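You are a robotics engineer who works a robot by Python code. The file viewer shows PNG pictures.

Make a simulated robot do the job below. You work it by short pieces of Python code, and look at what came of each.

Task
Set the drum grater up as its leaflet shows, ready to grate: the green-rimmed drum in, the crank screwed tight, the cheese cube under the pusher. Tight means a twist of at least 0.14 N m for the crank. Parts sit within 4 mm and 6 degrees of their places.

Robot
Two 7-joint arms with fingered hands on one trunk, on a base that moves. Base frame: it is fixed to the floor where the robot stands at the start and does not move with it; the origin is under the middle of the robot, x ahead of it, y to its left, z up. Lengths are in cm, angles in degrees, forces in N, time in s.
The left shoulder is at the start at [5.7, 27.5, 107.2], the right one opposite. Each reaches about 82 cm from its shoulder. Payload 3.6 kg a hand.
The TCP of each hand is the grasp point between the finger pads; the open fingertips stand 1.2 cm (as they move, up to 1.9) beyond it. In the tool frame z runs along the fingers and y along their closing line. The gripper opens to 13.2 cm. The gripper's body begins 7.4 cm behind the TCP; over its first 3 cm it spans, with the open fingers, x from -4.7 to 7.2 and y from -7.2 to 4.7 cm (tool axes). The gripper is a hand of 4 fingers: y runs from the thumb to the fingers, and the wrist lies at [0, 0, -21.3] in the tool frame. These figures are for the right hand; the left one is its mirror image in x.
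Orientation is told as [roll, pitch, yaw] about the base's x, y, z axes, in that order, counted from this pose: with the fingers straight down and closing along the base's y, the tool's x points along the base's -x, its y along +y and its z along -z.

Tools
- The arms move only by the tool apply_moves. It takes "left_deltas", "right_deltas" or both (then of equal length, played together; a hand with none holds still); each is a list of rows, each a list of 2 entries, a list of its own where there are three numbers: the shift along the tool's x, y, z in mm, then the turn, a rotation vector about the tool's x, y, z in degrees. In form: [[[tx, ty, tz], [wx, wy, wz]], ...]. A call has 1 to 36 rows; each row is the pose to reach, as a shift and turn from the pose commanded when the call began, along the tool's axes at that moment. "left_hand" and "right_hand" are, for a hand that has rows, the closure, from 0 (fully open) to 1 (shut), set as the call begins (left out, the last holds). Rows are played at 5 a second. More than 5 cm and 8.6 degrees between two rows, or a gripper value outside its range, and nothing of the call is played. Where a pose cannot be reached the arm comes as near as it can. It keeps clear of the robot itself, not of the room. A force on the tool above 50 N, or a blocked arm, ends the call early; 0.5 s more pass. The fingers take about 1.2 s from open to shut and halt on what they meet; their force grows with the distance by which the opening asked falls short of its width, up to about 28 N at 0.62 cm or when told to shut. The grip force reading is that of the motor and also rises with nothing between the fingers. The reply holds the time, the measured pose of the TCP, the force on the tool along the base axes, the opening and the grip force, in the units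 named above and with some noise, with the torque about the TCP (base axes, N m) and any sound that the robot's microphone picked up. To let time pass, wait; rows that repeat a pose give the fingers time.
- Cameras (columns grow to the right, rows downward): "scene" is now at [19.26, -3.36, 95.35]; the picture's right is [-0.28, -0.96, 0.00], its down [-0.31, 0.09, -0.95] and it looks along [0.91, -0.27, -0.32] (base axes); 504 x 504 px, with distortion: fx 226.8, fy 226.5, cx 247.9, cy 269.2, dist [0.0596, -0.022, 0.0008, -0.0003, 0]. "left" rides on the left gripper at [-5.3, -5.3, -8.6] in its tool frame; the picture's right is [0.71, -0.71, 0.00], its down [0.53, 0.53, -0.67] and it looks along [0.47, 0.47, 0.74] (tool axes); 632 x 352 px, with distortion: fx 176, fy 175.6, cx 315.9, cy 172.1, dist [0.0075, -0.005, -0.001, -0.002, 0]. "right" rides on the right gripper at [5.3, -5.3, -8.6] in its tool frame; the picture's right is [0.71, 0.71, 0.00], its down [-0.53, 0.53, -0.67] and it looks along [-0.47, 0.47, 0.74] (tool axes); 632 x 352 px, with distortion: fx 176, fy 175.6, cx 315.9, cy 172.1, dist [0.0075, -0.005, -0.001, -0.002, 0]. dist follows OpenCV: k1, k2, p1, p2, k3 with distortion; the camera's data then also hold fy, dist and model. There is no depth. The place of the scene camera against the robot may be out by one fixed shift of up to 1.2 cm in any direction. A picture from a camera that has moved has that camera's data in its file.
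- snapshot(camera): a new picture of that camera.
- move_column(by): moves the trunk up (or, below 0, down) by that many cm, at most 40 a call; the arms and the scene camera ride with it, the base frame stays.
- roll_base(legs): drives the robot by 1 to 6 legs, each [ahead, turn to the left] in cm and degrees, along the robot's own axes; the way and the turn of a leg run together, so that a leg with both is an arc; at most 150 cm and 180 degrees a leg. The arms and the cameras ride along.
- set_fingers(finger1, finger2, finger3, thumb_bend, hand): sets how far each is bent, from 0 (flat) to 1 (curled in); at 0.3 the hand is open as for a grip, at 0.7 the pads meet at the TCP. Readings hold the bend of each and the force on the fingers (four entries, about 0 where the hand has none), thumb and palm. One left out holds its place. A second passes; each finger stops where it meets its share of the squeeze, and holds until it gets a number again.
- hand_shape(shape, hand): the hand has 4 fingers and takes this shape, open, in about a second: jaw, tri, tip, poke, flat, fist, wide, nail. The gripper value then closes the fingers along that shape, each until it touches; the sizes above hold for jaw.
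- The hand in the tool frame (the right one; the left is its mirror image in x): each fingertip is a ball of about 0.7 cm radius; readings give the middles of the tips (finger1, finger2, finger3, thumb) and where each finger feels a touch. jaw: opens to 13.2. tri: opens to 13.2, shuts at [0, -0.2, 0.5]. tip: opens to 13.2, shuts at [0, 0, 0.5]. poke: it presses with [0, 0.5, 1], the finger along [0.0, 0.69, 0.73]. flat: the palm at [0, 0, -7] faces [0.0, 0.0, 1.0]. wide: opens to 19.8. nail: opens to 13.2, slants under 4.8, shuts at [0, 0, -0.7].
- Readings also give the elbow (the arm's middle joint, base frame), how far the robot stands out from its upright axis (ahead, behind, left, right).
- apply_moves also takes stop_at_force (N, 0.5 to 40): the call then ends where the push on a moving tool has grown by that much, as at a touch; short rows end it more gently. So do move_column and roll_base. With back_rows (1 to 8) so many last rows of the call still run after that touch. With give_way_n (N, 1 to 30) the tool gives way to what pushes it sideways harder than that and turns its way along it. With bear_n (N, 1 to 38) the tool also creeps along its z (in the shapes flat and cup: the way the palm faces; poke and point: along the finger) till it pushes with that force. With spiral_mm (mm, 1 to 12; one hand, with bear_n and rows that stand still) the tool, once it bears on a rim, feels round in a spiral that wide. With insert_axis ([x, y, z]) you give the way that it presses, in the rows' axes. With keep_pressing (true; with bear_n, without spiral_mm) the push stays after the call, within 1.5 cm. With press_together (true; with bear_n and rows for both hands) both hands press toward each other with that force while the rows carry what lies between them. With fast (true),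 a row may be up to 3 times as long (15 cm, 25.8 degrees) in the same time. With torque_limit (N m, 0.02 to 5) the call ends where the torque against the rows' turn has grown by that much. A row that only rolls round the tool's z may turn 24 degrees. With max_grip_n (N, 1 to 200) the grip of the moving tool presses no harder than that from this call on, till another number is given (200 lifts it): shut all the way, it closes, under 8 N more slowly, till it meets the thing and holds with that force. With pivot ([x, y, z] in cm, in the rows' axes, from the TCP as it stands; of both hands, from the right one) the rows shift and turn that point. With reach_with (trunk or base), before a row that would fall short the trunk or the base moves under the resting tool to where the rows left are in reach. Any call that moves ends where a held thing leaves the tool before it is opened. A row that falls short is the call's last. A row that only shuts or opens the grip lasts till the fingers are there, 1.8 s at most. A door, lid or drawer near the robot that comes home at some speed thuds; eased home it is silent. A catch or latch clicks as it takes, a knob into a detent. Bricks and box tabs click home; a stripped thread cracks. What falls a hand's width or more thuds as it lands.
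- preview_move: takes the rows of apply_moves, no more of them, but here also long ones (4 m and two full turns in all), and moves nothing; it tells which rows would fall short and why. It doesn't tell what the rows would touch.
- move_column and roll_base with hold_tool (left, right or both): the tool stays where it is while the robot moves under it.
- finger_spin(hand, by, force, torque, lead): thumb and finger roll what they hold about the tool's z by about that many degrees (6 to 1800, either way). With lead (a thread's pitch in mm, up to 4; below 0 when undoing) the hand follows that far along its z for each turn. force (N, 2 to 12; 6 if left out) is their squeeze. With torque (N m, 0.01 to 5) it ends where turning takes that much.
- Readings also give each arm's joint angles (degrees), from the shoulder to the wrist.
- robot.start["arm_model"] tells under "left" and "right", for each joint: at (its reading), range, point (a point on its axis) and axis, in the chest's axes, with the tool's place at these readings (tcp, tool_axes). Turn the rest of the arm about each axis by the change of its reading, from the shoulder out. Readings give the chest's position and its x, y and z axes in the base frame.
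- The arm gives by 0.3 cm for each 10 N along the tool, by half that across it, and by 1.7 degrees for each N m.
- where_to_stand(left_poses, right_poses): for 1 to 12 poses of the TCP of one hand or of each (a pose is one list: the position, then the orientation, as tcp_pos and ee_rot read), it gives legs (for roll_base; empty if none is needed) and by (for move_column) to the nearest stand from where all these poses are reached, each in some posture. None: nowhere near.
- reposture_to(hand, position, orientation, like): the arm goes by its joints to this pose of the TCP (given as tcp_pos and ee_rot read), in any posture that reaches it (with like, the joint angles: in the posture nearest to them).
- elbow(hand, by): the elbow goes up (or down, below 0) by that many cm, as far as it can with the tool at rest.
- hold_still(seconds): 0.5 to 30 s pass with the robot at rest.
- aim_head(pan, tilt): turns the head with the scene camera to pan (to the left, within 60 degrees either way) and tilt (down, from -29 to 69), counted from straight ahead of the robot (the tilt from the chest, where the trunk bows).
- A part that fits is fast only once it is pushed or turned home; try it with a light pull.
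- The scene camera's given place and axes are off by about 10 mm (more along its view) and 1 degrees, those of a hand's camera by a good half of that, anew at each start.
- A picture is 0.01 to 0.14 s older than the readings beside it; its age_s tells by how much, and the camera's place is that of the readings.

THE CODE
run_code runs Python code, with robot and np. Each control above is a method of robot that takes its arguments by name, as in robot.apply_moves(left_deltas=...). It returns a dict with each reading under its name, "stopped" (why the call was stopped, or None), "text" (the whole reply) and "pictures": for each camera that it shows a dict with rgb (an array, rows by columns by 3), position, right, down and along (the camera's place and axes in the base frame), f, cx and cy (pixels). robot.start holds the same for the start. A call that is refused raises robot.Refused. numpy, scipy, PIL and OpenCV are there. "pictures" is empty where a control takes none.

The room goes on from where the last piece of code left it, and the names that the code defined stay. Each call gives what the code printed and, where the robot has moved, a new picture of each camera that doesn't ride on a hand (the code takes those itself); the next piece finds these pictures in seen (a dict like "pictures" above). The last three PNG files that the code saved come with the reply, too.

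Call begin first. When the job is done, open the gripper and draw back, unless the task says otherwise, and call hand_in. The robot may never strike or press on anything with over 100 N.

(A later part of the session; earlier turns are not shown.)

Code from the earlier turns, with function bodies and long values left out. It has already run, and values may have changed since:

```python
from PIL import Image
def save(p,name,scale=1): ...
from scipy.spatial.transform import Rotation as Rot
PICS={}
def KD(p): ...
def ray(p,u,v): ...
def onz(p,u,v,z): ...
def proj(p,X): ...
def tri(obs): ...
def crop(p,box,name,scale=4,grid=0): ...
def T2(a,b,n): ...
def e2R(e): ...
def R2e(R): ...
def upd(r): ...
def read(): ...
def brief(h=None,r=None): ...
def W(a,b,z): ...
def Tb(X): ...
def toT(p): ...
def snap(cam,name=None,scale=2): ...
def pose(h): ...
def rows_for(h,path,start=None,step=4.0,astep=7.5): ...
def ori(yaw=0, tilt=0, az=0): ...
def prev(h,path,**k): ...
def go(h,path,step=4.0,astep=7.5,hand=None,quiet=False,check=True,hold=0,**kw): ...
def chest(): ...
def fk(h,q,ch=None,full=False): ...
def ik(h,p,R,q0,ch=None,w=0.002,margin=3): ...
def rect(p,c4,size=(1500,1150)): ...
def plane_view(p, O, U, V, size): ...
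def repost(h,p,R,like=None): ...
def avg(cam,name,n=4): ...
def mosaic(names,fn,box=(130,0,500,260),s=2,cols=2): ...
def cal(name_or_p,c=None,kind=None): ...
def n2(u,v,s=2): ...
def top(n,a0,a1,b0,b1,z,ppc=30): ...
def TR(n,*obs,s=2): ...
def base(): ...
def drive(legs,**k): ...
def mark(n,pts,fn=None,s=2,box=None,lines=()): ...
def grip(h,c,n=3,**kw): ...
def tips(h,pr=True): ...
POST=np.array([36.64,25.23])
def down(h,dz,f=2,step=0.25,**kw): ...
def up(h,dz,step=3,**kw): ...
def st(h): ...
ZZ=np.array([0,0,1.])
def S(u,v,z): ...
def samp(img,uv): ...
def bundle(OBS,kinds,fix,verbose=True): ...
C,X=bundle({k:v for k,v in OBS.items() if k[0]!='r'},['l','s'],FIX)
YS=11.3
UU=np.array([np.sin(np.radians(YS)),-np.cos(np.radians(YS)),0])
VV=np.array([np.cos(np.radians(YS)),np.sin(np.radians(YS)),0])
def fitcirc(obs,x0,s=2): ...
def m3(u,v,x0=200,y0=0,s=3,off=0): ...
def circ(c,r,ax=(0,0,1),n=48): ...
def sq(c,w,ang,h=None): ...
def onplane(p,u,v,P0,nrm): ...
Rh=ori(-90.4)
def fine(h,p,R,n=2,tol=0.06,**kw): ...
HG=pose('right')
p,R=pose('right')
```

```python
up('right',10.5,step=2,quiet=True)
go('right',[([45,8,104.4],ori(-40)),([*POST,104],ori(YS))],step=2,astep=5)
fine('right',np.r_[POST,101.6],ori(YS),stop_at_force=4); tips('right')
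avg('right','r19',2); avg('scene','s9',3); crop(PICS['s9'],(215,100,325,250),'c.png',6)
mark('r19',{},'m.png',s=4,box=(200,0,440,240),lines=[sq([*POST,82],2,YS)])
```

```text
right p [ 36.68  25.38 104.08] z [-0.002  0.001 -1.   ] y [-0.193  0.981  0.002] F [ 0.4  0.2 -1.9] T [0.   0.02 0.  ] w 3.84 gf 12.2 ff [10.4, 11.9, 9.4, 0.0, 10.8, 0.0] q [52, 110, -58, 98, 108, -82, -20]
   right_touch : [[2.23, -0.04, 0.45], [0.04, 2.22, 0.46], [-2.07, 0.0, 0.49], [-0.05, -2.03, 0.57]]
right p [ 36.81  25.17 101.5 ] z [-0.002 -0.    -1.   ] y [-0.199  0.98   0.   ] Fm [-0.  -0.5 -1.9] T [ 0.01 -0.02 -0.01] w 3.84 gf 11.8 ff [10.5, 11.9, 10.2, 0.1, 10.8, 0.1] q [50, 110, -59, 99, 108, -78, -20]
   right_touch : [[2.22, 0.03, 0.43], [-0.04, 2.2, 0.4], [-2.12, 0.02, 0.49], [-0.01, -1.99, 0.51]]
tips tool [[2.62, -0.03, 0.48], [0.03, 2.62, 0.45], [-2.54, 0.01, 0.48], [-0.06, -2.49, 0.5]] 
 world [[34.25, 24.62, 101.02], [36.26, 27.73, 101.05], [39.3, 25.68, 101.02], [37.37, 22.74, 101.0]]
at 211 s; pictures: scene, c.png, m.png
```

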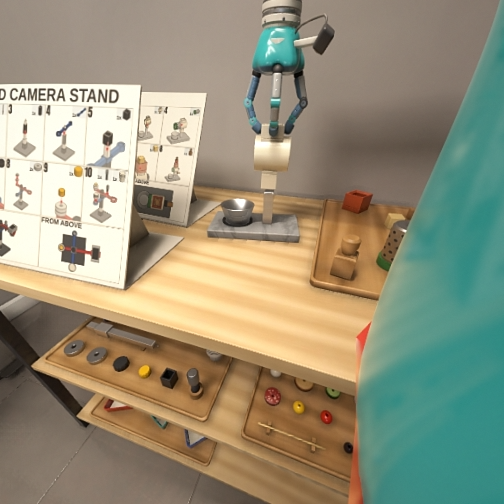

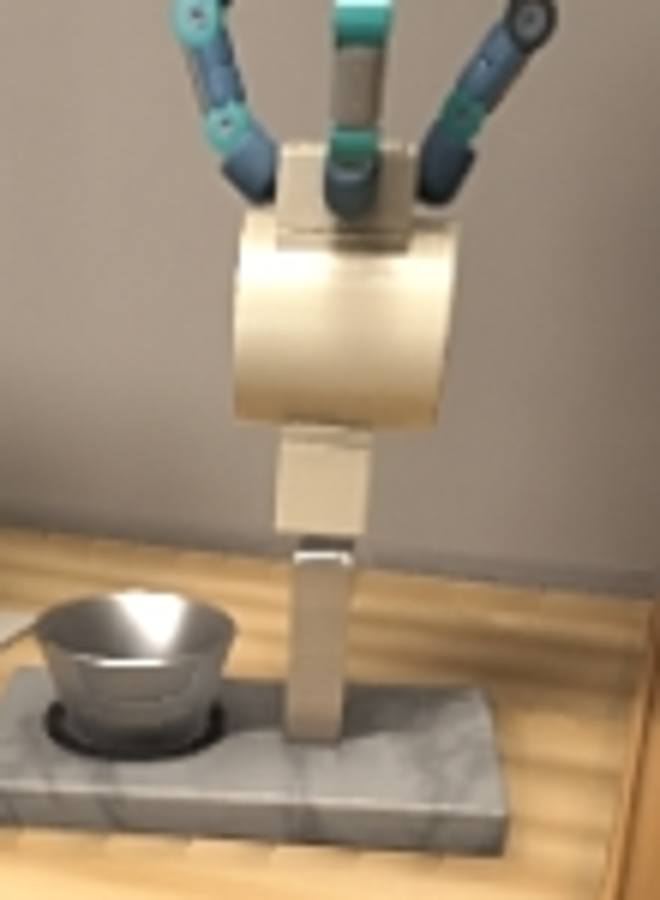

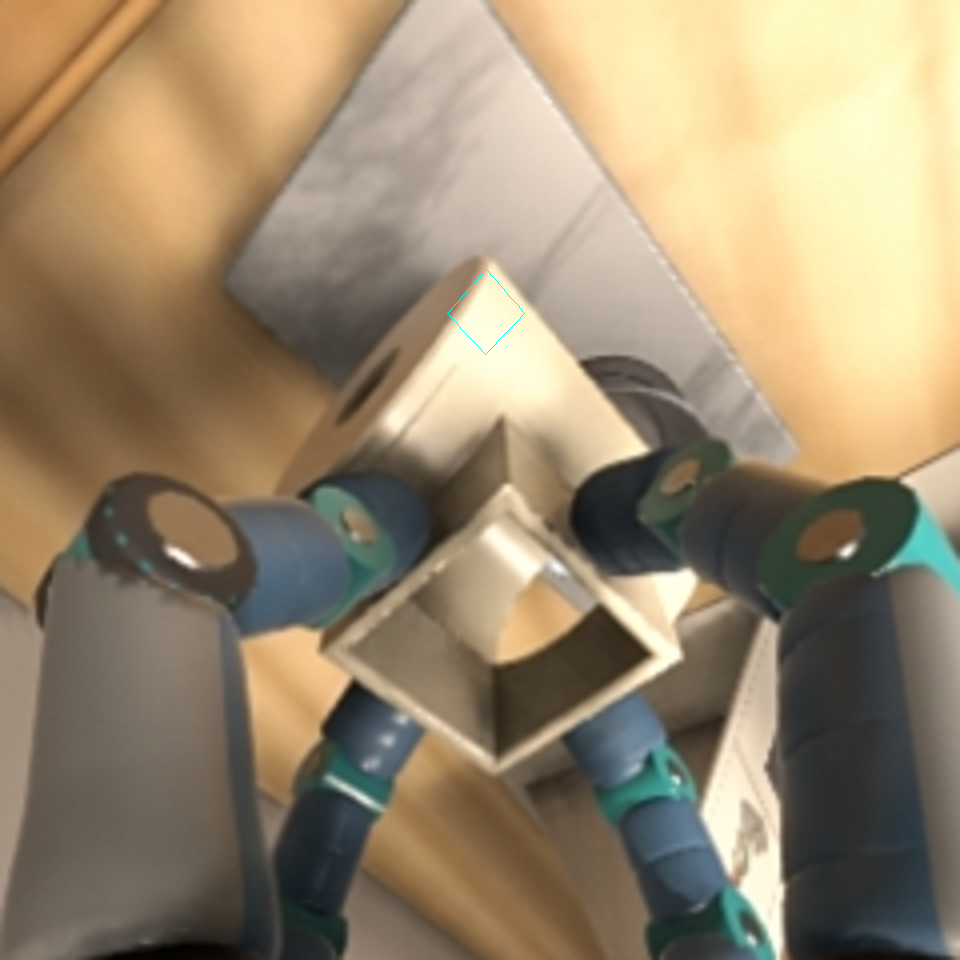

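```python
go('right',[(np.r_[POST,100.9],ori(YS))],step=0.3,stop_at_force=4,quiet=True,check=False); read(); st('right')
go('right',[(np.r_[POST,96.5],ori(YS))],step=0.25,stop_at_force=5,check=False); read(); st('right')
avg('scene','s9',3); crop(PICS['s9'],(215,100,325,250),'c.png',6)
```

```text
right p [ 36.55  25.29 100.99] z [-0.002 -0.    -1.   ] y [-0.199  0.98   0.   ] Fm [-0.1 -0.  -1.3] T [ 0.02 -0.02 -0.02] w 3.88 gf 12.1 ff [10.3, 10.9, 10.0, 0.1, 10.5, 0.0] q [50, 109, -60, 100, 107, -77, -19]
   right_touch : [[2.19, -0.07, 0.45], [0.01, 2.22, 0.45], [-2.14, -0.01, 0.5], [0.0, -1.99, 0.52]]
right p [36.69 25.42 97.61] z [ 0.003  0.001 -1.   ] y [-0.194  0.981  0.   ] F [ 1.  -1.5  1.4] T [-0.08 -0.02  0.03] w 3.88 gf 11.4 ff [10.3, 11.0, 10.4, 0.0, 11.7, 0.0] q [47, 108, -61, 100, 105, -72, -18]
  STOPPED: stopped in row 15 (right hand): the force on the tool changed by as much as was asked; the commanded pose now lies on the row's line, as far along as the tool got
   right_touch : [[2.23, -0.05, 0.52], [-0.04, 2.21, 0.4], [-2.02, 0.02, 0.47], [-0.01, -1.95, 0.46]]
right p [36.69 25.43 97.61] z [ 0.003  0.001 -1.   ] y [-0.194  0.981  0.   ] Fm [ 0.3 -1.5  2. ] T [-0.08  0.02  0.04] w 3.89 gf 12.2 ff [10.3, 10.9, 10.5, 0.0, 11.5, 0.0] q [47, 108, -61, 100, 105, -72, -18]
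   right_touch : [[2.2, -0.09, 0.58], [0.02, 2.27, 0.4], [-2.09, -0.03, 0.46], [-0.03, -1.96, 0.5]]
at 217 s; pictures: scene, c.png
```

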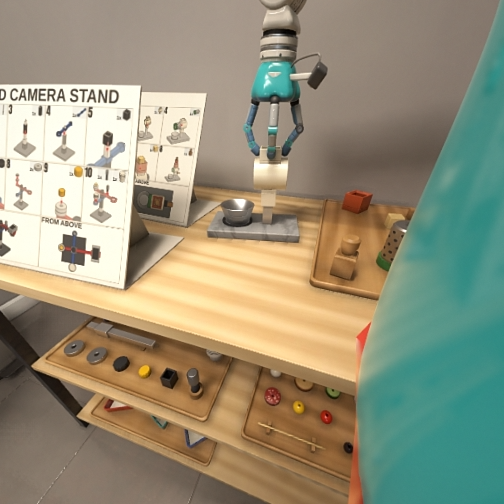

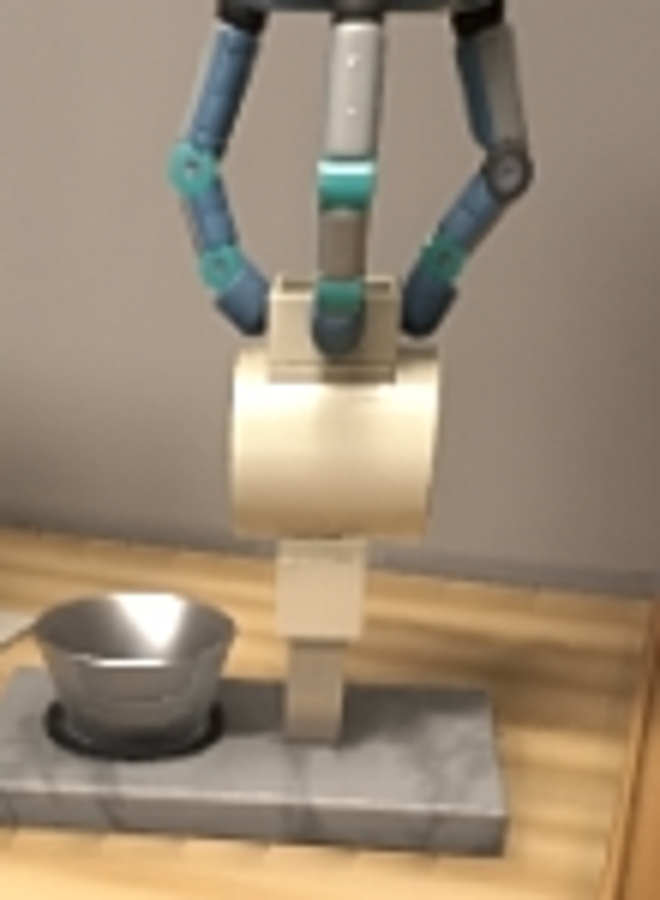

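```python
p,R=pose('right')
go('right',[(p+[0,-0.1,-0.6],R)],step=0.1,stop_at_force=5,check=False); read(); st('right')
grip('right',0.45,n=5)
up('right',3,step=1,quiet=True)
grip('right',0.0,n=3,max_grip_n=200)
avg('right','r20',3)
go('right',[(np.r_[POST,102],ori(YS+45))],quiet=True); avg('right','r21',3)
go('right',[(np.r_[POST,102],ori(YS-45))],quiet=True); avg('right','r22',3)
go('right',[(S(-2,0,103),ori(YS-135))],quiet=True); avg('right','r23',3)
ims=[mark(n,{},None,s=3,box=(200,10,440,250),lines=[sq([*POST,97.8],4.2,YS),circ(S(3.4,0,93.25),3.05,UU),circ(S(-3.4,0,93.25),3.05,UU)]) for n in ('r20','r21','r22','r23')]
Image.fromarray(np.vstack([np.hstack(ims[:2]),np.hstack(ims[2:])])).save('m.png')
```

```text
right p [36.69 25.39 97.59] z [ 0.003  0.002 -1.   ] y [-0.194  0.981  0.002] F [-0.1 -0.9  2. ] T [-0.05 -0.04  0.01] w 3.92 gf 12.1 ff [10.5, 11.7, 10.5, 0.0, 11.8, 0.1] q [47, 108, -61, 100, 105, -72, -18]
  STOPPED: stopped in row 6 (right hand): the force on the tool changed by as much as was asked; the commanded pose now lies on the row's line, as far along as the tool got
   right_touch : [[2.25, 0.0, 0.5], [0.02, 2.17, 0.4], [-2.11, -0.03, 0.5], [-0.02, -2.02, 0.44]]
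right p [36.6  25.29 97.69] z [ 0.003  0.002 -1.   ] y [-0.194  0.981  0.002] Fm [ 0.6 -1.   2.2] T [-0.   -0.06  0.  ] w 3.93 gf 11.9 ff [10.3, 11.5, 10.7, 0.0, 11.6, 0.0] q [47, 108, -61, 100, 105, -72, -18]
   right_touch : [[2.17, 0.05, 0.47], [0.02, 2.19, 0.47], [-2.16, 0.07, 0.49], [0.04, -2.0, 0.44]]
right p [36.74 25.32 97.57] z [ 0.001  0.004 -1.   ] y [-0.196  0.981  0.003] Fm [ 0.4 -0.3  0.6] T [ 0.01 -0.04  0.03] w 7.21 gf 0.2 ff [0.1, 0.0, 0.0, 0.0, 0.0, 0.1] q [47, 108, -61, 100, 105, -72, -18]
right p [ 36.7   25.16 100.44] z [ 0.001  0.002 -1.   ] y [-0.196  0.981  0.002] Fm [-0.2  0.   0. ] T [ 0.01  0.02 -0.01] w 13.11 gf 0.0 ff [0.1, 0.1, 0.0, 0.0, 0.0, 0.1] q [49, 109, -59, 100, 107, -76, -19]
at 231 s; pictures: scene, m.png
```

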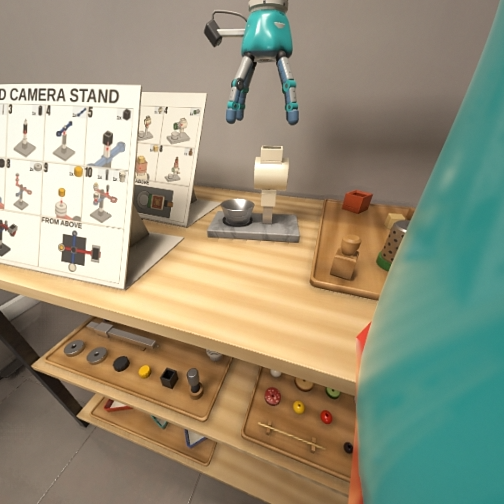

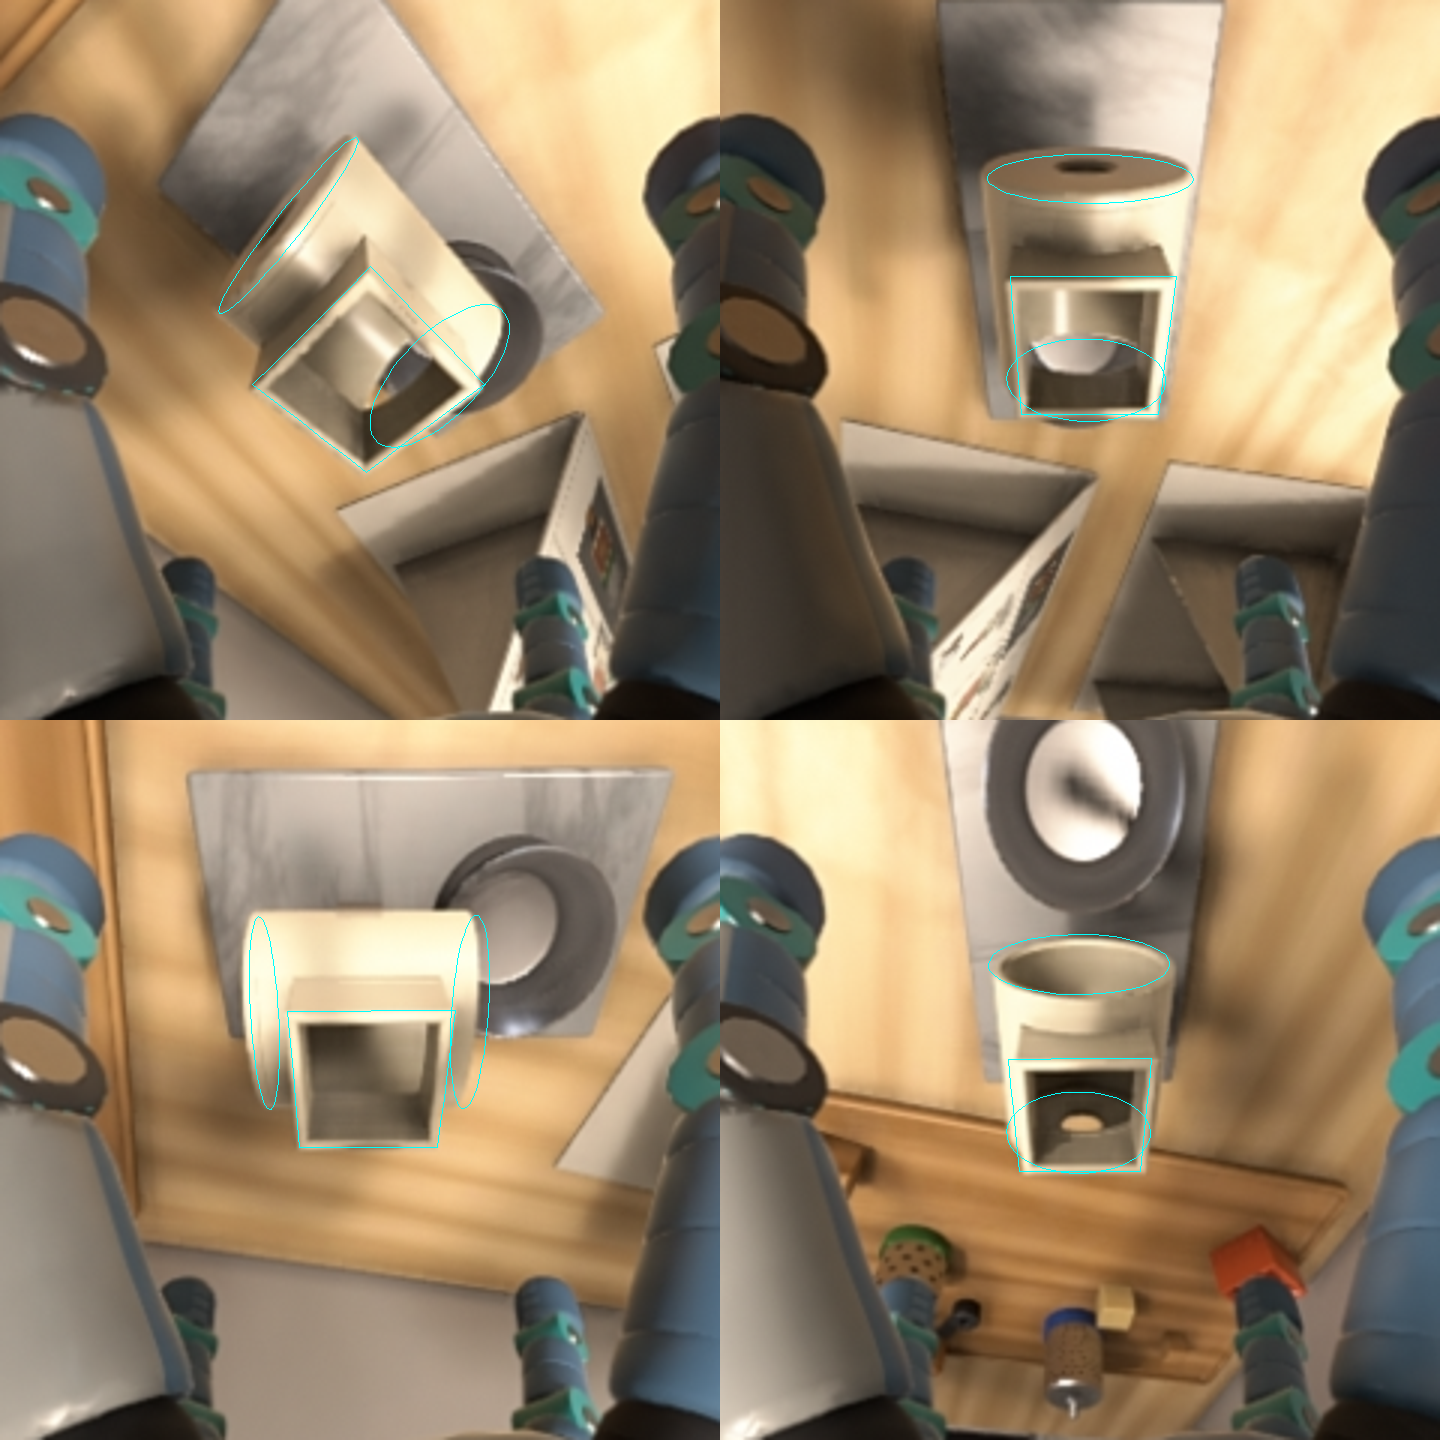

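```python
go('right',[(S(0,0,108),ori(YS-60))],quiet=True)
go('right',[([34,12,108],ori(-45)),([31,6,97],ori(-110))]); avg('right','r24',3)
def drum_lines(c,ax,D=None):
    c=np.array(c,float); ax=np.array(ax,float)
    return [circ(c+ax*h,r,ax) for r,h in (D or DR)]
DR=[(2.85,0),(2.85,1.3),(2.45,1.3),(2.45,7.5),(0.8,7.5),(0.8,8.0),(0.4,8.0),(0.4,9.4)]
def near(n,P,half=60,s=6,**k):
    u,v=proj(cal(n),P)[0]; u=int(u);v=int(v)
    return mark(n,k.pop('pts',{}),None,s=s,box=(u-half,v-half,u+half,v+half),**k)
c=[27.8,-1.2,80.9]
ims=[near(n,[27.8,-1.2,85.5],half=h,s=s,lines=drum_lines(c,ZZ)) for n,h,s in (('r13',90,4),('r24',90,4),('r2',60,6),('s3',45,8))]
Image.fromarray(np.vstack([np.hstack(ims[:2]),np.hstack(ims[2:])])).save('m.png')
save(PICS['r24'],'r24.png',2)
```

```text
right p [30.97  6.03 96.56] z [-0.004 -0.002 -1.   ] y [ 0.94  -0.34  -0.003] F [ 0.7  0.3 -0.1] T [-0.01 -0.01  0.01] w 13.11 gf 0.0 ff [0.0, 0.0, 0.0, 0.1, 0.0, 0.0] q [32, 143, -79, 130, 118, -40, 84]
at 237 s; pictures: scene, m.png, r24.png
```

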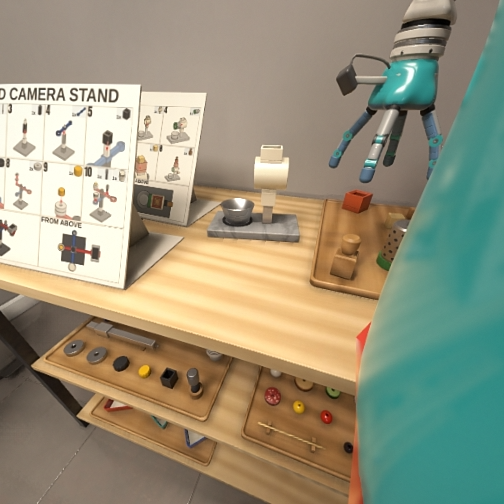

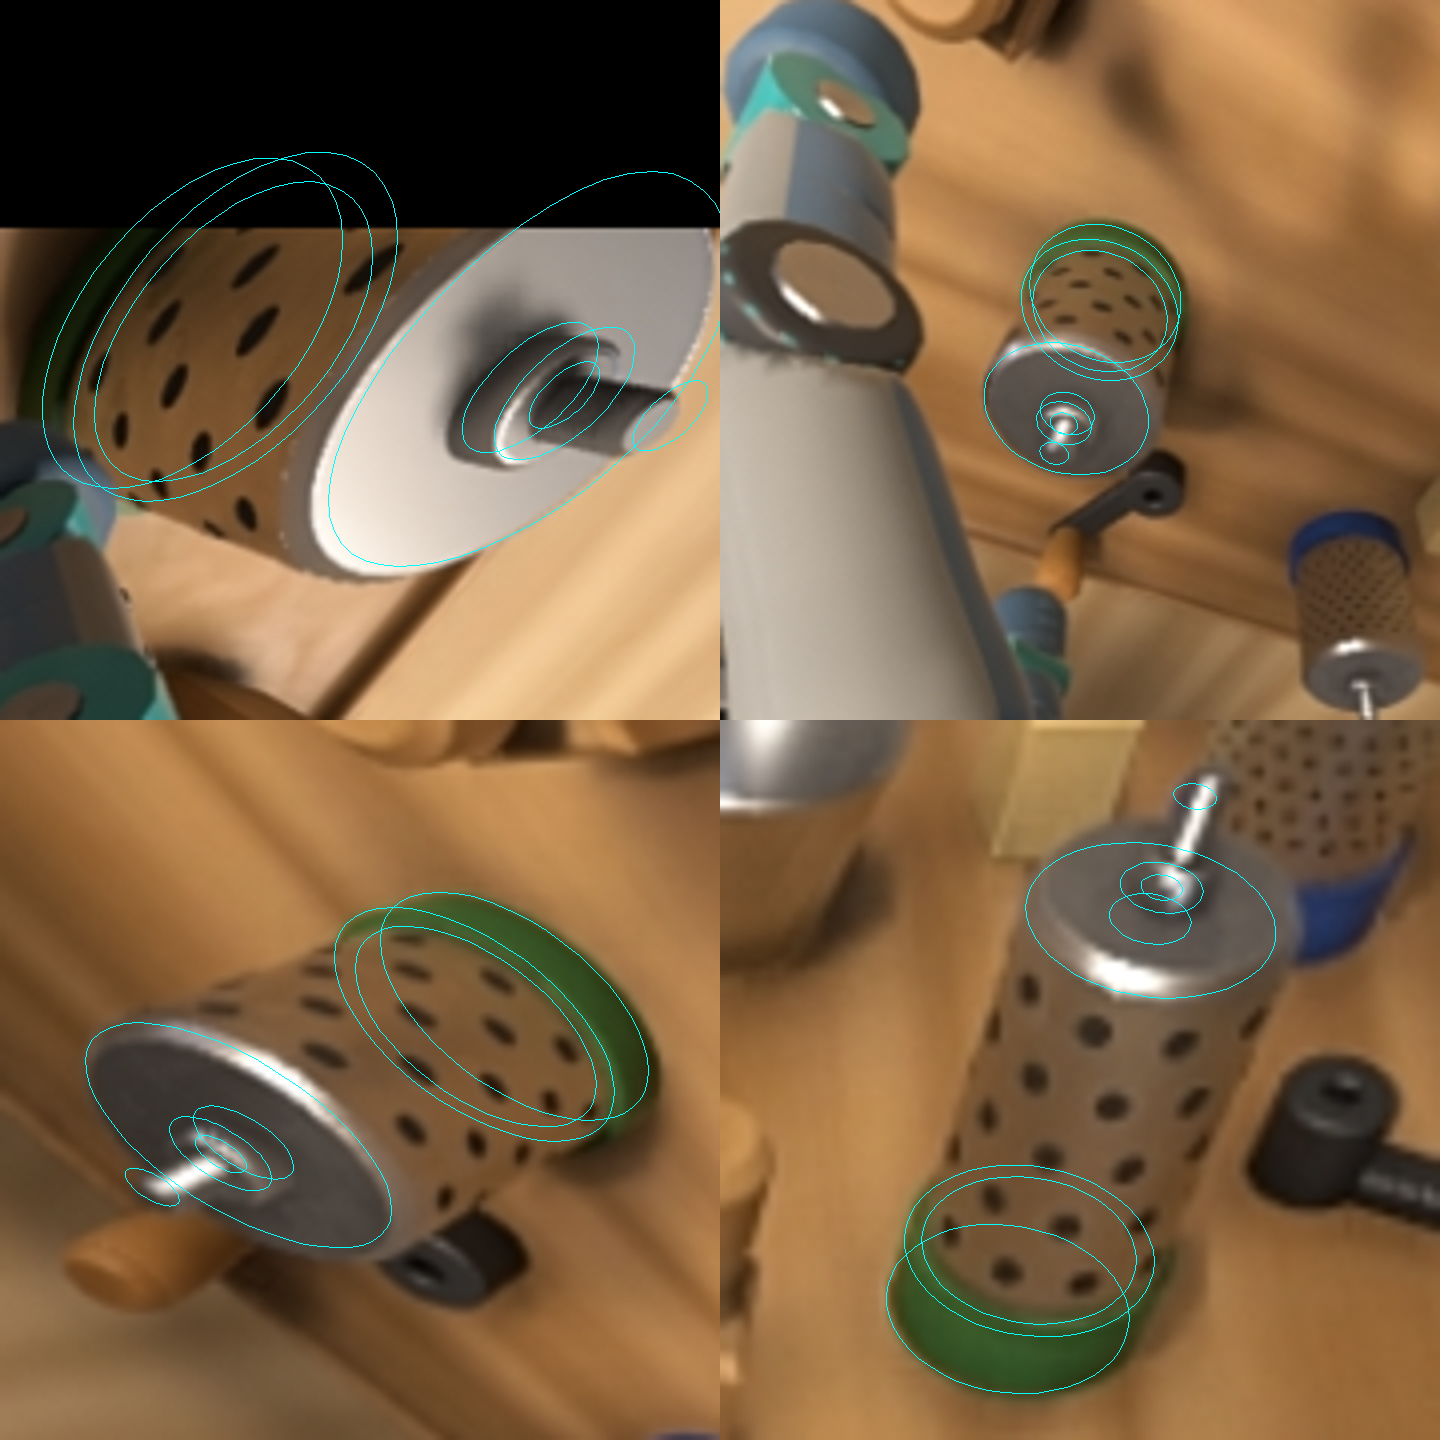

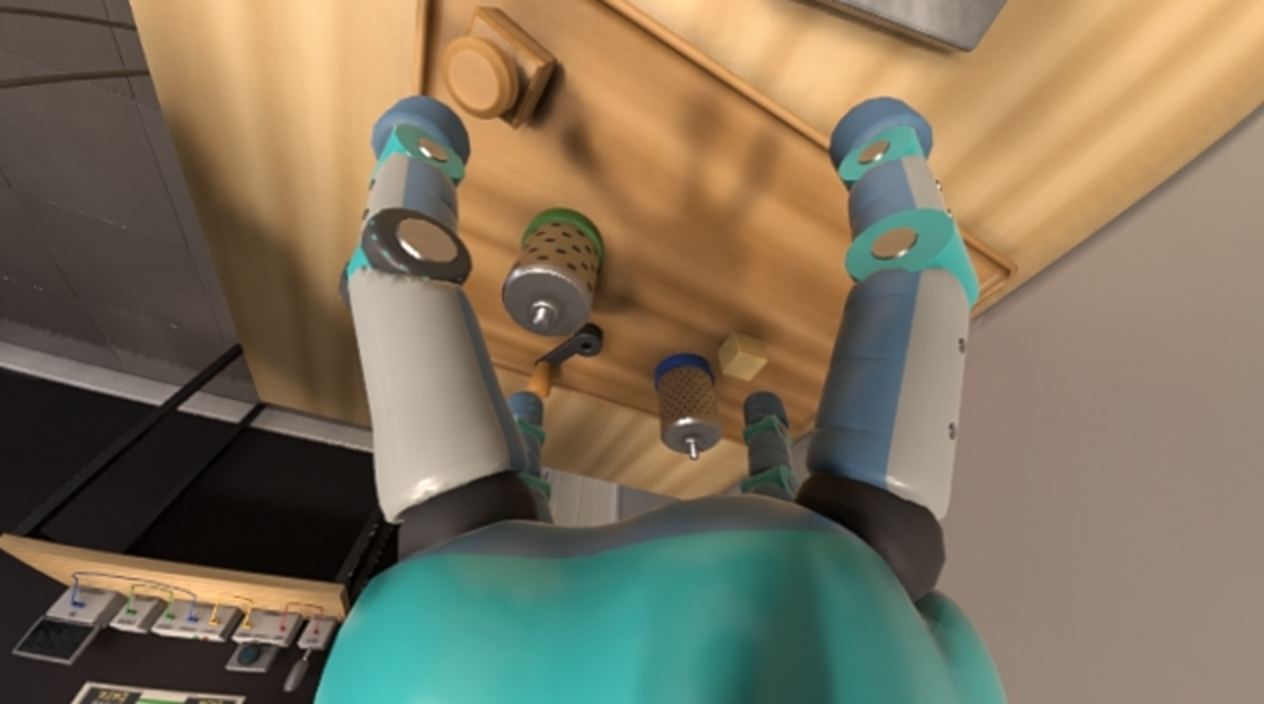

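```python
go('right',[([31,8,110],ori(-60)),([24,18,112],ori(20))])
for b in (0,0.15,0.3,0.4,0.5,0.6):
    r=upd(robot.set_fingers(hand='left',finger1=b,finger2=b,finger3=b,thumb_bend=b)); print(b,r['left_bend'],r['left_fingertips'])
for sname in ('tip','tri','poke','nail','jaw'):
    r=upd(robot.hand_shape(hand='left',shape=sname)); print(sname,r['left_bend'],r['left_fingertips'])
```

```text
right p [ 23.76  18.04 112.37] z [-0.002  0.001 -1.   ] y [-0.339  0.941  0.002] F [-0.1 -0.   0.4] T [0.02 0.02 0.  ] w 13.11 gf 0.0 ff [0.0, 0.0, 0.0, 0.1, 0.0, 0.1] q [90, 126, -73, 128, 116, -95, -8]
0 [0.05, 0.05, 0.04, 0.03] [[-9.71, -0.05, -1.14], [-0.05, 9.7, -1.08], [9.75, 0.03, -1.1], [0.07, -9.79, -1.19]]
0.15 [0.15, 0.15, 0.15, 0.0] [[-8.73, -0.01, -0.26], [0.03, 8.85, -0.25], [8.76, 0.03, -0.4], [-0.01, -8.71, -0.29]]
0.3 [0.29, 0.3, 0.29, 0.28] [[-7.31, -0.05, 0.46], [-0.01, 7.36, 0.5], [7.25, 0.07, 0.53], [-0.05, -7.33, 0.45]]
0.4 [0.39, 0.39, 0.39, 0.38] [[-5.78, -0.06, 0.65], [0.0, 5.68, 0.52], [5.66, 0.0, 0.61], [0.02, -5.59, 0.39]]
0.5 [0.5, 0.5, 0.5, 0.5] [[-4.03, -0.03, 0.54], [0.06, 4.05, 0.49], [3.95, -0.02, 0.63], [-0.05, -4.06, 0.52]]
0.6 [0.6, 0.6, 0.6, 0.6] [[-2.41, 0.02, 0.51], [0.0, 2.47, 0.57], [2.42, -0.06, 0.47], [0.04, -2.29, 0.52]]
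tip [0.14, 0.31, 0.12, 0.32] [[-8.91, 0.01, -0.34], [0.02, 7.08, 0.63], [8.86, 0.0, -0.35], [0.01, -7.27, 0.66]]
tri [0.29, 0.3, 0.29, 0.3] [[-7.38, 0.05, 0.49], [0.04, 7.29, 0.47], [7.43, 0.09, 0.45], [-0.01, -7.32, 0.49]]
poke [0.76, 0.76, 0.77, 0.93] [[-1.8, -0.02, -2.35], [0.02, 1.81, -2.4], [1.75, 0.02, -2.52], [-0.06, 0.43, 0.31]]
nail [0.12, 0.31, 0.08, 0.31] [[-9.11, -0.05, -0.53], [0.02, 7.16, 0.55], [9.38, 0.02, -0.74], [0.0, -7.14, 0.53]]
jaw [0.29, 0.3, 0.3, 0.29] [[-7.45, 0.07, 0.55], [0.03, 7.29, 0.49], [7.3, -0.03, 0.45], [-0.05, -7.24, 0.43]]
at 252 s; pictures: scene
```

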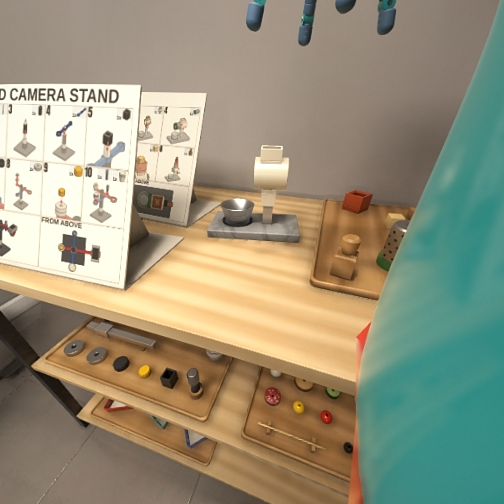

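```python
for b in (0.7,0.8,0.9,1.0):
    r=upd(robot.set_fingers(hand='left',finger1=b,finger2=0.3,finger3=b,thumb_bend=0.3)); print(b,r['left_bend'],r['left_fingertips'],r['left_finger forces'])
r=upd(robot.set_fingers(hand='left',finger1=0.3,finger2=0.3,finger3=1,thumb_bend=0.3)); r=read();print(r['left_bend'],r['left_fingertips'],r['left_finger forces'])
upd(robot.aim_head(pan=25,tilt=-15)); snap('scene','s10')
r=upd(robot.hand_shape(hand='left',shape='fist')); print(r['left_bend'],r['left_fingertips'])
r=upd(robot.hand_shape(hand='left',shape='jaw'))
```

```text
0.7 [0.59, 0.3, 0.59, 0.31] [[-2.13, 0.0, 1.07], [0.03, 7.29, 0.49], [2.22, 0.05, 0.94], [-0.05, -7.24, 0.43]] [0.0, 0.0, 0.0, 0.0, 0.1, 0.0]
0.8 [0.73, 0.3, 0.73, 0.3] [[-0.42, -0.01, 0.05], [0.03, 7.29, 0.49], [0.42, -0.01, 0.07], [-0.02, -7.4, 0.47]] [0.1, 0.0, 0.0, 0.1, 0.0, 0.0]
0.9 [0.73, 0.3, 0.73, 0.3] [[-0.41, 0.03, -0.04], [0.03, 7.29, 0.49], [0.38, 0.05, -0.02], [-0.02, -7.4, 0.47]] [0.0, 0.0, 0.0, 0.0, 0.1, 0.0]
1.0 [0.73, 0.3, 0.73, 0.3] [[-0.41, 0.03, -0.04], [0.03, 7.29, 0.49], [0.38, 0.05, -0.02], [-0.02, -7.4, 0.47]] [0.0, 0.1, 0.1, 0.1, 0.1, 0.0]
[0.3, 0.3, 0.98, 0.3] [[-7.22, 0.0, 0.48], [0.03, 7.29, 0.49], [-1.83, -0.05, -3.63], [-0.02, -7.4, 0.47]] [0.1, 0.1, 0.0, 0.0, 0.1, 0.0]
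[0.73, 0.71, 0.75, 0.78] [[-0.41, -0.06, 0.15], [-0.01, 0.78, 0.32], [0.23, 0.03, -0.31], [-0.03, 0.6, -1.16]]
at 262 s; pictures: scene, s10.png
```

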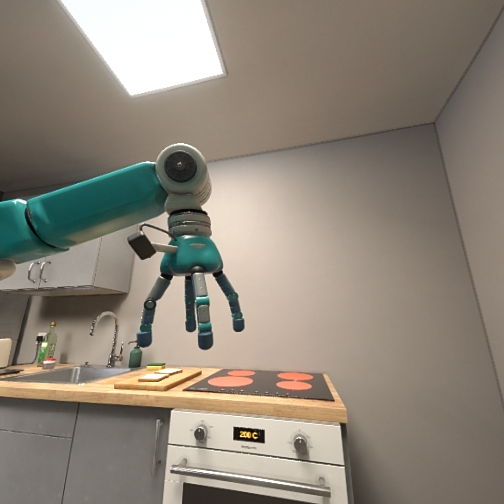

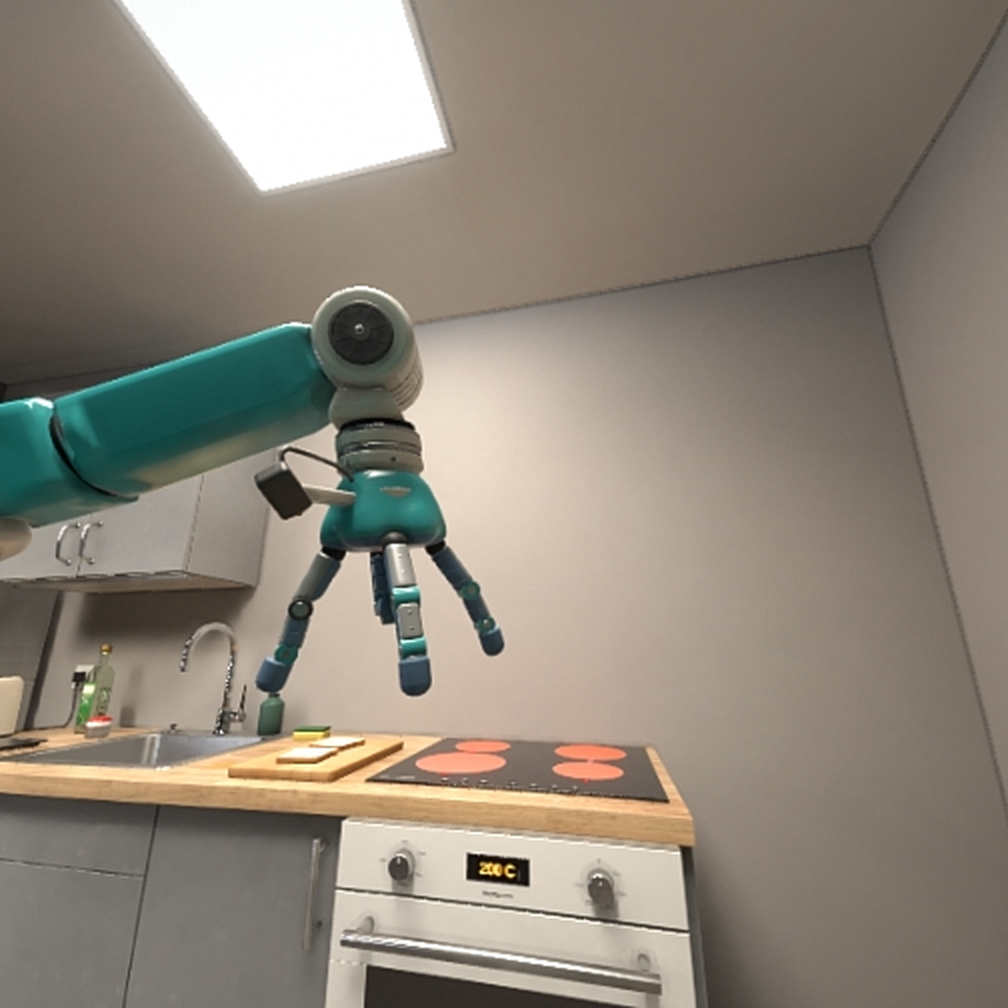

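```python
TR('bottom shelf L',('s2',230,443),('s3',170,615),('s1',168,789),('s7',541,426))
TR('bottom shelf R',('s2',690,585),('s3',705,625),('s1',724,937),('s7',703,1003))
TR('mid shelf L',('s2',136,351),('s3',29,571),('s7',561,327))
TR('table L',('s5',214,624),('s7',594,44))
for z in (10,15,20): print(z,[onz(cal('s7'),u/2,v/2,z).round(1) for u,v in ((586,667),(611,965),(381,667))])
print([onz(cal('s7'),u/2,v/2,10).round(1) for u,v in ((541,426),(623,667),(703,1003))])
AX=93.27
def frame(z,up):
    z=np.array(z,float); z/=np.linalg.norm(z); up=np.array(up,float); up=up-z*(up@z); up/=np.linalg.norm(up); return z,up
def oriL(z,up):  # left hand: camera side toward `up`
    z,up=frame(z,up); rt=np.cross(z,up); x=(rt-up)/2**.5; y=np.cross(z,x); return np.stack([x,y,z],1)
def oriR(z,up):
    z,up=frame(z,up); rt=np.cross(z,up); x=(rt+up)/2**.5; y=np.cross(z,x); return np.stack([x,y,z],1)
print(oriL([1,0,0],[0,0,1])@[-5.3,-5.3,0], oriR([1,0,0],[0,0,1])@[5.3,-5.3,0])
def chest_at(a,b,hd,z):
    t=0.00656*max(131-z,0)**2; Rz=Rot.from_euler('z',hd,degrees=True).as_matrix()
    return np.array([a,b,z])+Rz@[21*np.sin(np.radians(t))+.2,0,0], Rz@Rot.from_euler('y',t,degrees=True).as_matrix()
for stand in ((-30.5,8,30,104),(-30.5,8,25,104),(-30.5,8,30,110)):
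    ch=chest_at(*stand); print(stand)
    for h,p,R,q0 in (('right',S(5,0,AX),oriR(-UU,ZZ),[60,30,0,50,90,-90,0]),('right',S(9,0,AX),oriR(-UU,ZZ),[60,30,0,50,90,-90,0]),('left',S(-7.5,0,AX),oriL(VV-0.17*UU,ZZ),[50,10,0,50,0,0,0]),('left',S(-16,0,AX),oriL(VV-0.17*UU,ZZ),[50,10,0,50,0,0,0])):
        q,e=ik(h,p,R,np.array(q0,float),ch); pts=fk(h,q,ch,True)[2]; print(h,q,e,'elbow',pts[3].round(0),'wrist',pts[5].round(0))
```

```text
bottom shelf L [ 3.36 82.3  13.25] [0.03, 0.33, 0.29, 0.34]
bottom shelf R [  1.66 -31.53  11.86] [0.22, 0.38, 0.4, 0.27]
mid shelf L [ 5.06 86.61 40.19] [0.11, 0.28, 0.26]
table L [ 3.14 87.23 80.64] [0.06, 0.06]
10 [array([-1.6, 22.7, 10. ]), array([-11.5, -24.9,  10. ]), array([-44.3,  31.9,  10. ])]
15 [array([-2.7, 22.5, 15. ]), array([-12.1, -22.7,  15. ]), array([-43.3,  31.2,  15. ])]
20 [array([-3.8, 22.3, 20. ]), array([-12.7, -20.6,  20. ]), array([-42.3,  30.6,  20. ])]
[array([ 4. , 84.1, 10. ]), array([ 6.1, 21.1, 10. ]), array([  2. , -32.8,  10. ])]
[ 0.00000000e+00 -1.70016318e-16  7.49533188e+00] [0.00000000e+00 1.70016318e-16 7.49533188e+00]
(-30.5, 8, 30, 104)
right [ 52.3  26.9  10.2  53.4 103.5 -80.4  60.3] 0.0 elbow [ 15. -10.  88.] wrist [42. -1. 93.]
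right [ 50.5  30.4  11.7  53.3 106.  -83.7  60. ] 0.0 elbow [ 15. -12.  89.] wrist [43. -4. 93.]
left [ 63.5 -20.  -17.2  49.6 118.4  38.2  22.6] 0.0 elbow [-13.  32.  89.] wrist [15. 25. 93.]
left [ 55.6 -20.   -1.2  61.6 127.4  27.1  -2.8] 0.01 elbow [-14.  33.  86.] wrist [14. 33. 93.]
(-30.5, 8, 25, 104)
right [ 61.1  22.5   8.1  40.3 102.1 -82.   54.1] 0.0 elbow [14. -9. 92.] wrist [42. -1. 93.]
right [ 59.3  26.    9.2  40.8 103.8 -85.4  54.2] 0.0 elbow [ 15. -12.  91.] wrist [43. -4. 93.]
left [ 56.3 -20.  -10.4  60.1 117.7  37.5  12.2] 0.0 elbow [-12.  31.  87.] wrist [15. 25. 93.]
left [ 50.5 -18.2   0.6  70.7 132.   29.4 -10.6] 0.01 elbow [-14.  32.  84.] wrist [14. 33. 93.]
(-30.5, 8, 30, 110)
right [ 52.   24.5  10.5  39.6 103.2 -82.5  47.6] 0.0 elbow [14. -9. 95.] wrist [42. -1. 93.]
right [ 50.3  27.9  11.7  39.7 104.8 -86.1  47.6] 0.0 elbow [ 15. -11.  95.] wrist [43. -4. 93.]
left [ 63.6 -20.  -21.5  34.8 105.   35.7  45.1] 0.0 elbow [-13.  32.  96.] wrist [15. 25. 93.]
left [ 53.  -20.   -0.3  50.5 104.8  20.4  21.2] 0.01 elbow [-15.  33.  92.] wrist [14. 33. 93.]
at 262 s; pictures: none, as the robot has not moved
```

```python
robot.aim_head(pan=0,tilt=69)
drive([[-12,0]])
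drive([[0,12]])
drive([[12,0]])
drive([[0,-30]])
snap('scene','s7')
```

```text
base [-30.4  -7.9  77.6] None [52.1, 25.8, 54.2, 63.9]
base [-29.48  -7.65  90.  ] None [52.3, 25.1, 54.2, 63.9]
base [-29.76   4.08  89.8 ] None [52.4, 26.1, 54.2, 63.9]
base [-31.38   4.77  59.4 ] None [52.2, 25.7, 54.2, 63.9]
at 271 s; pictures: scene, s7.png
```

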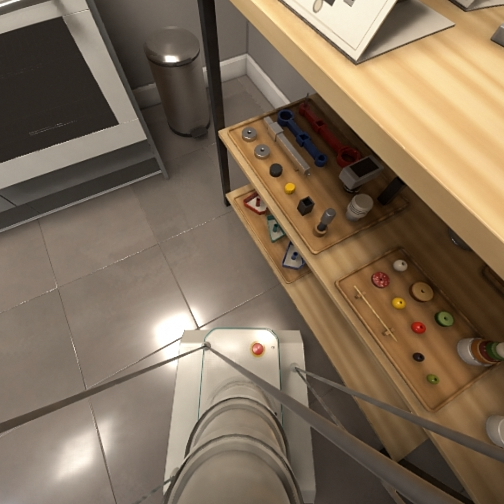

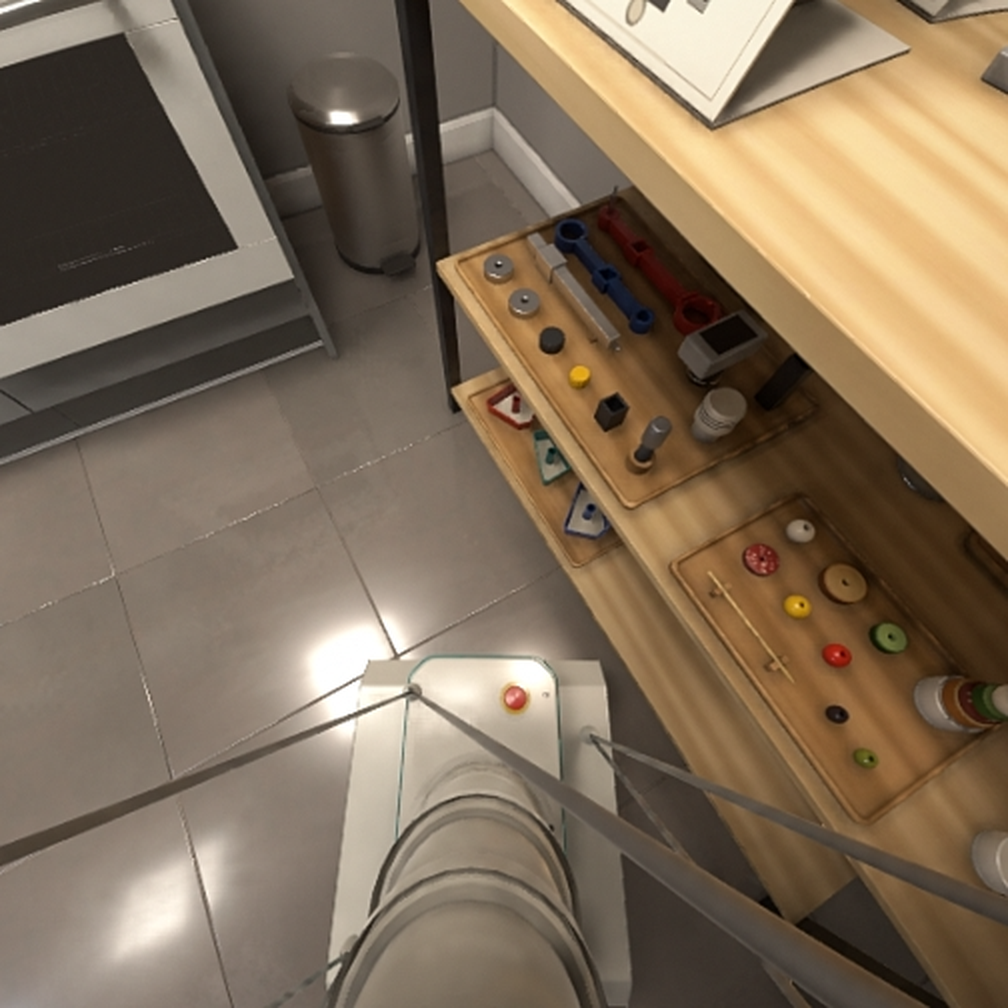

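```python
drive([[0,-31]])
snap('scene','s7')
c=onz(cal('s7'),600/2,661/2,16); print('corner',c.round(1))
```

```text
base [-32.74   7.05  29.2 ] None [52.3, 25.7, 54.1, 63.9]
corner [-2.2  0.3 16. ]
at 273 s; pictures: scene, s7.png
```

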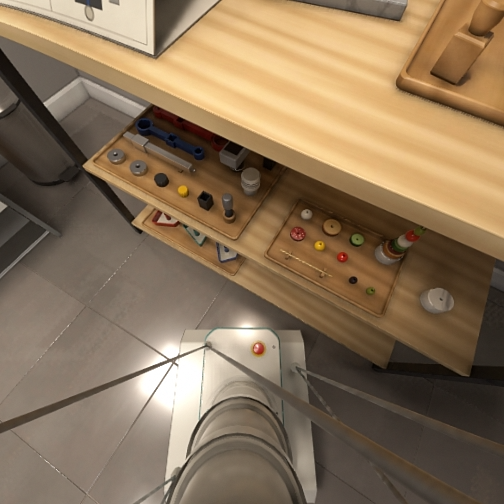

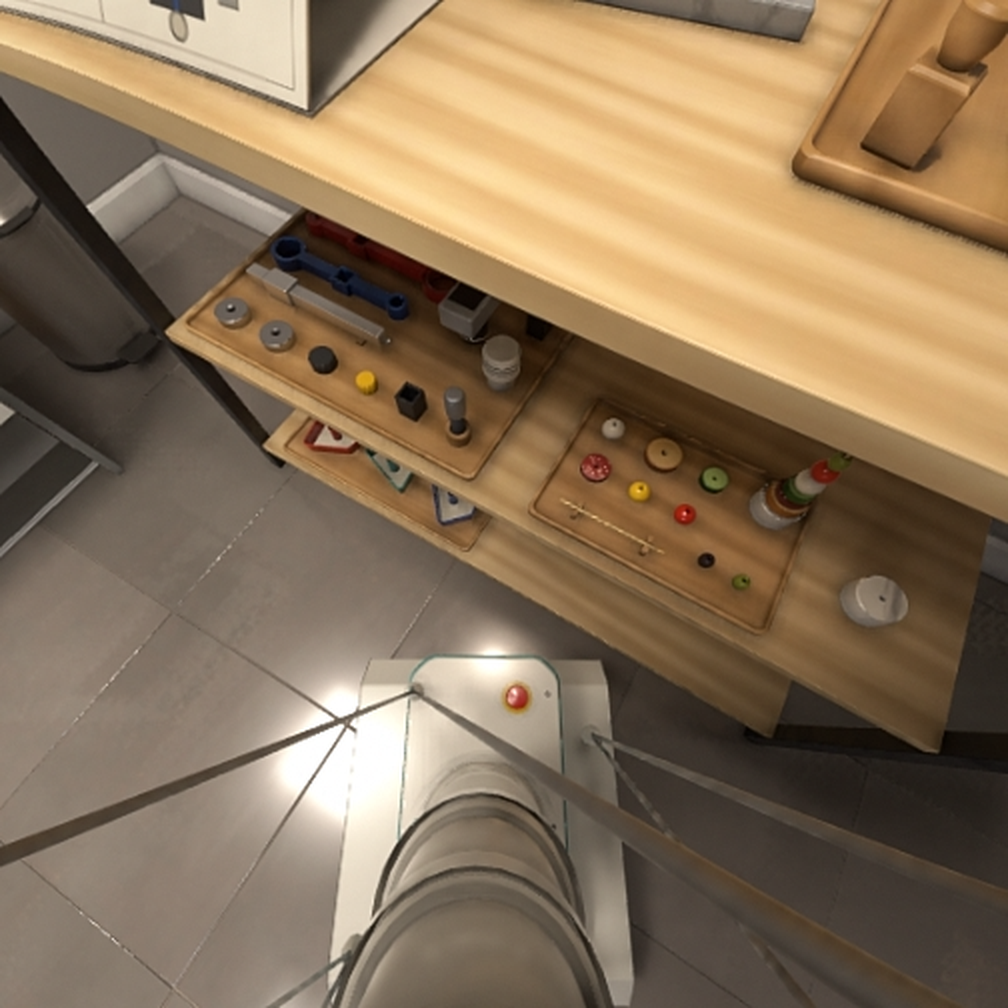

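```python
drive([[2.3,0]],stop_at_force=10)
upd(robot.aim_head(pan=-20,tilt=20))
st('left'); st('right')
p,R=pose('left'); go('left',[([-2,38,122],R)])
p,R=pose('right'); go('right',[([22,-15,118],R)])
r=upd(robot.move_column(by=-10)); print(chest()[0],base())
avg('scene','s11',2); mark('s11',X,'m.png',s=2,lines=[sq([*POST,97.8],4.2,YS),circ(S(3.6,0,AX),3.1,UU),circ(S(-3.15,0,AX),3.1,UU)])
```

```text
base [-30.7    8.03  29.2 ] None [52.2, 26.0, 54.1, 63.9]
left p [ -1.75  50.96 115.69] z [ 0.182  0.104 -0.978] y [ 0.951 -0.271  0.148] F [-0.7 -0.6  0.4] T [-0.01 -0.02 -0.02] w 13.13 gf 0.0 ff [0.0, 0.0, 0.0, 0.1, 0.0, 0.1] q [85, 61, -48, 106, 94, -107, 19]
right p [ 14.54 -21.71 112.27] z [-0.001  0.002 -1.   ] y [0.479 0.878 0.002] F [ 0.4  0.4 -0.5] T [ 0.02 -0.    0.05] w 13.11 gf 0.1 ff [0.1, 0.0, 0.0, 0.0, 0.1, 0.1] q [89, 126, -73, 128, 116, -95, -9]
left p [ -2.14  37.95 122.04] z [ 0.18   0.105 -0.978] y [ 0.952 -0.269  0.146] F [ 0.3 -0.5  0.2] T [ 0.01 -0.03  0.01] w 13.13 gf 0.0 ff [0.0, 0.0, 0.0, 0.0, 0.0, 0.1] q [111, 53, -63, 106, 110, -102, 36]
right p [ 22.03 -14.91 117.9 ] z [-0.001  0.002 -1.   ] y [0.479 0.878 0.002] F [-0.3  0.4 -1.6] T [ 0.01  0.   -0.01] w 13.11 gf 0.2 ff [0.0, 0.0, 0.1, 0.0, 0.0, 0.1] q [92, 103, -65, 108, 115, -106, -2]
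[-29.51823579   8.49375281 107.85      ] [-30.7    8.03  29.2 ]
at 280 s; pictures: scene, m.png
```

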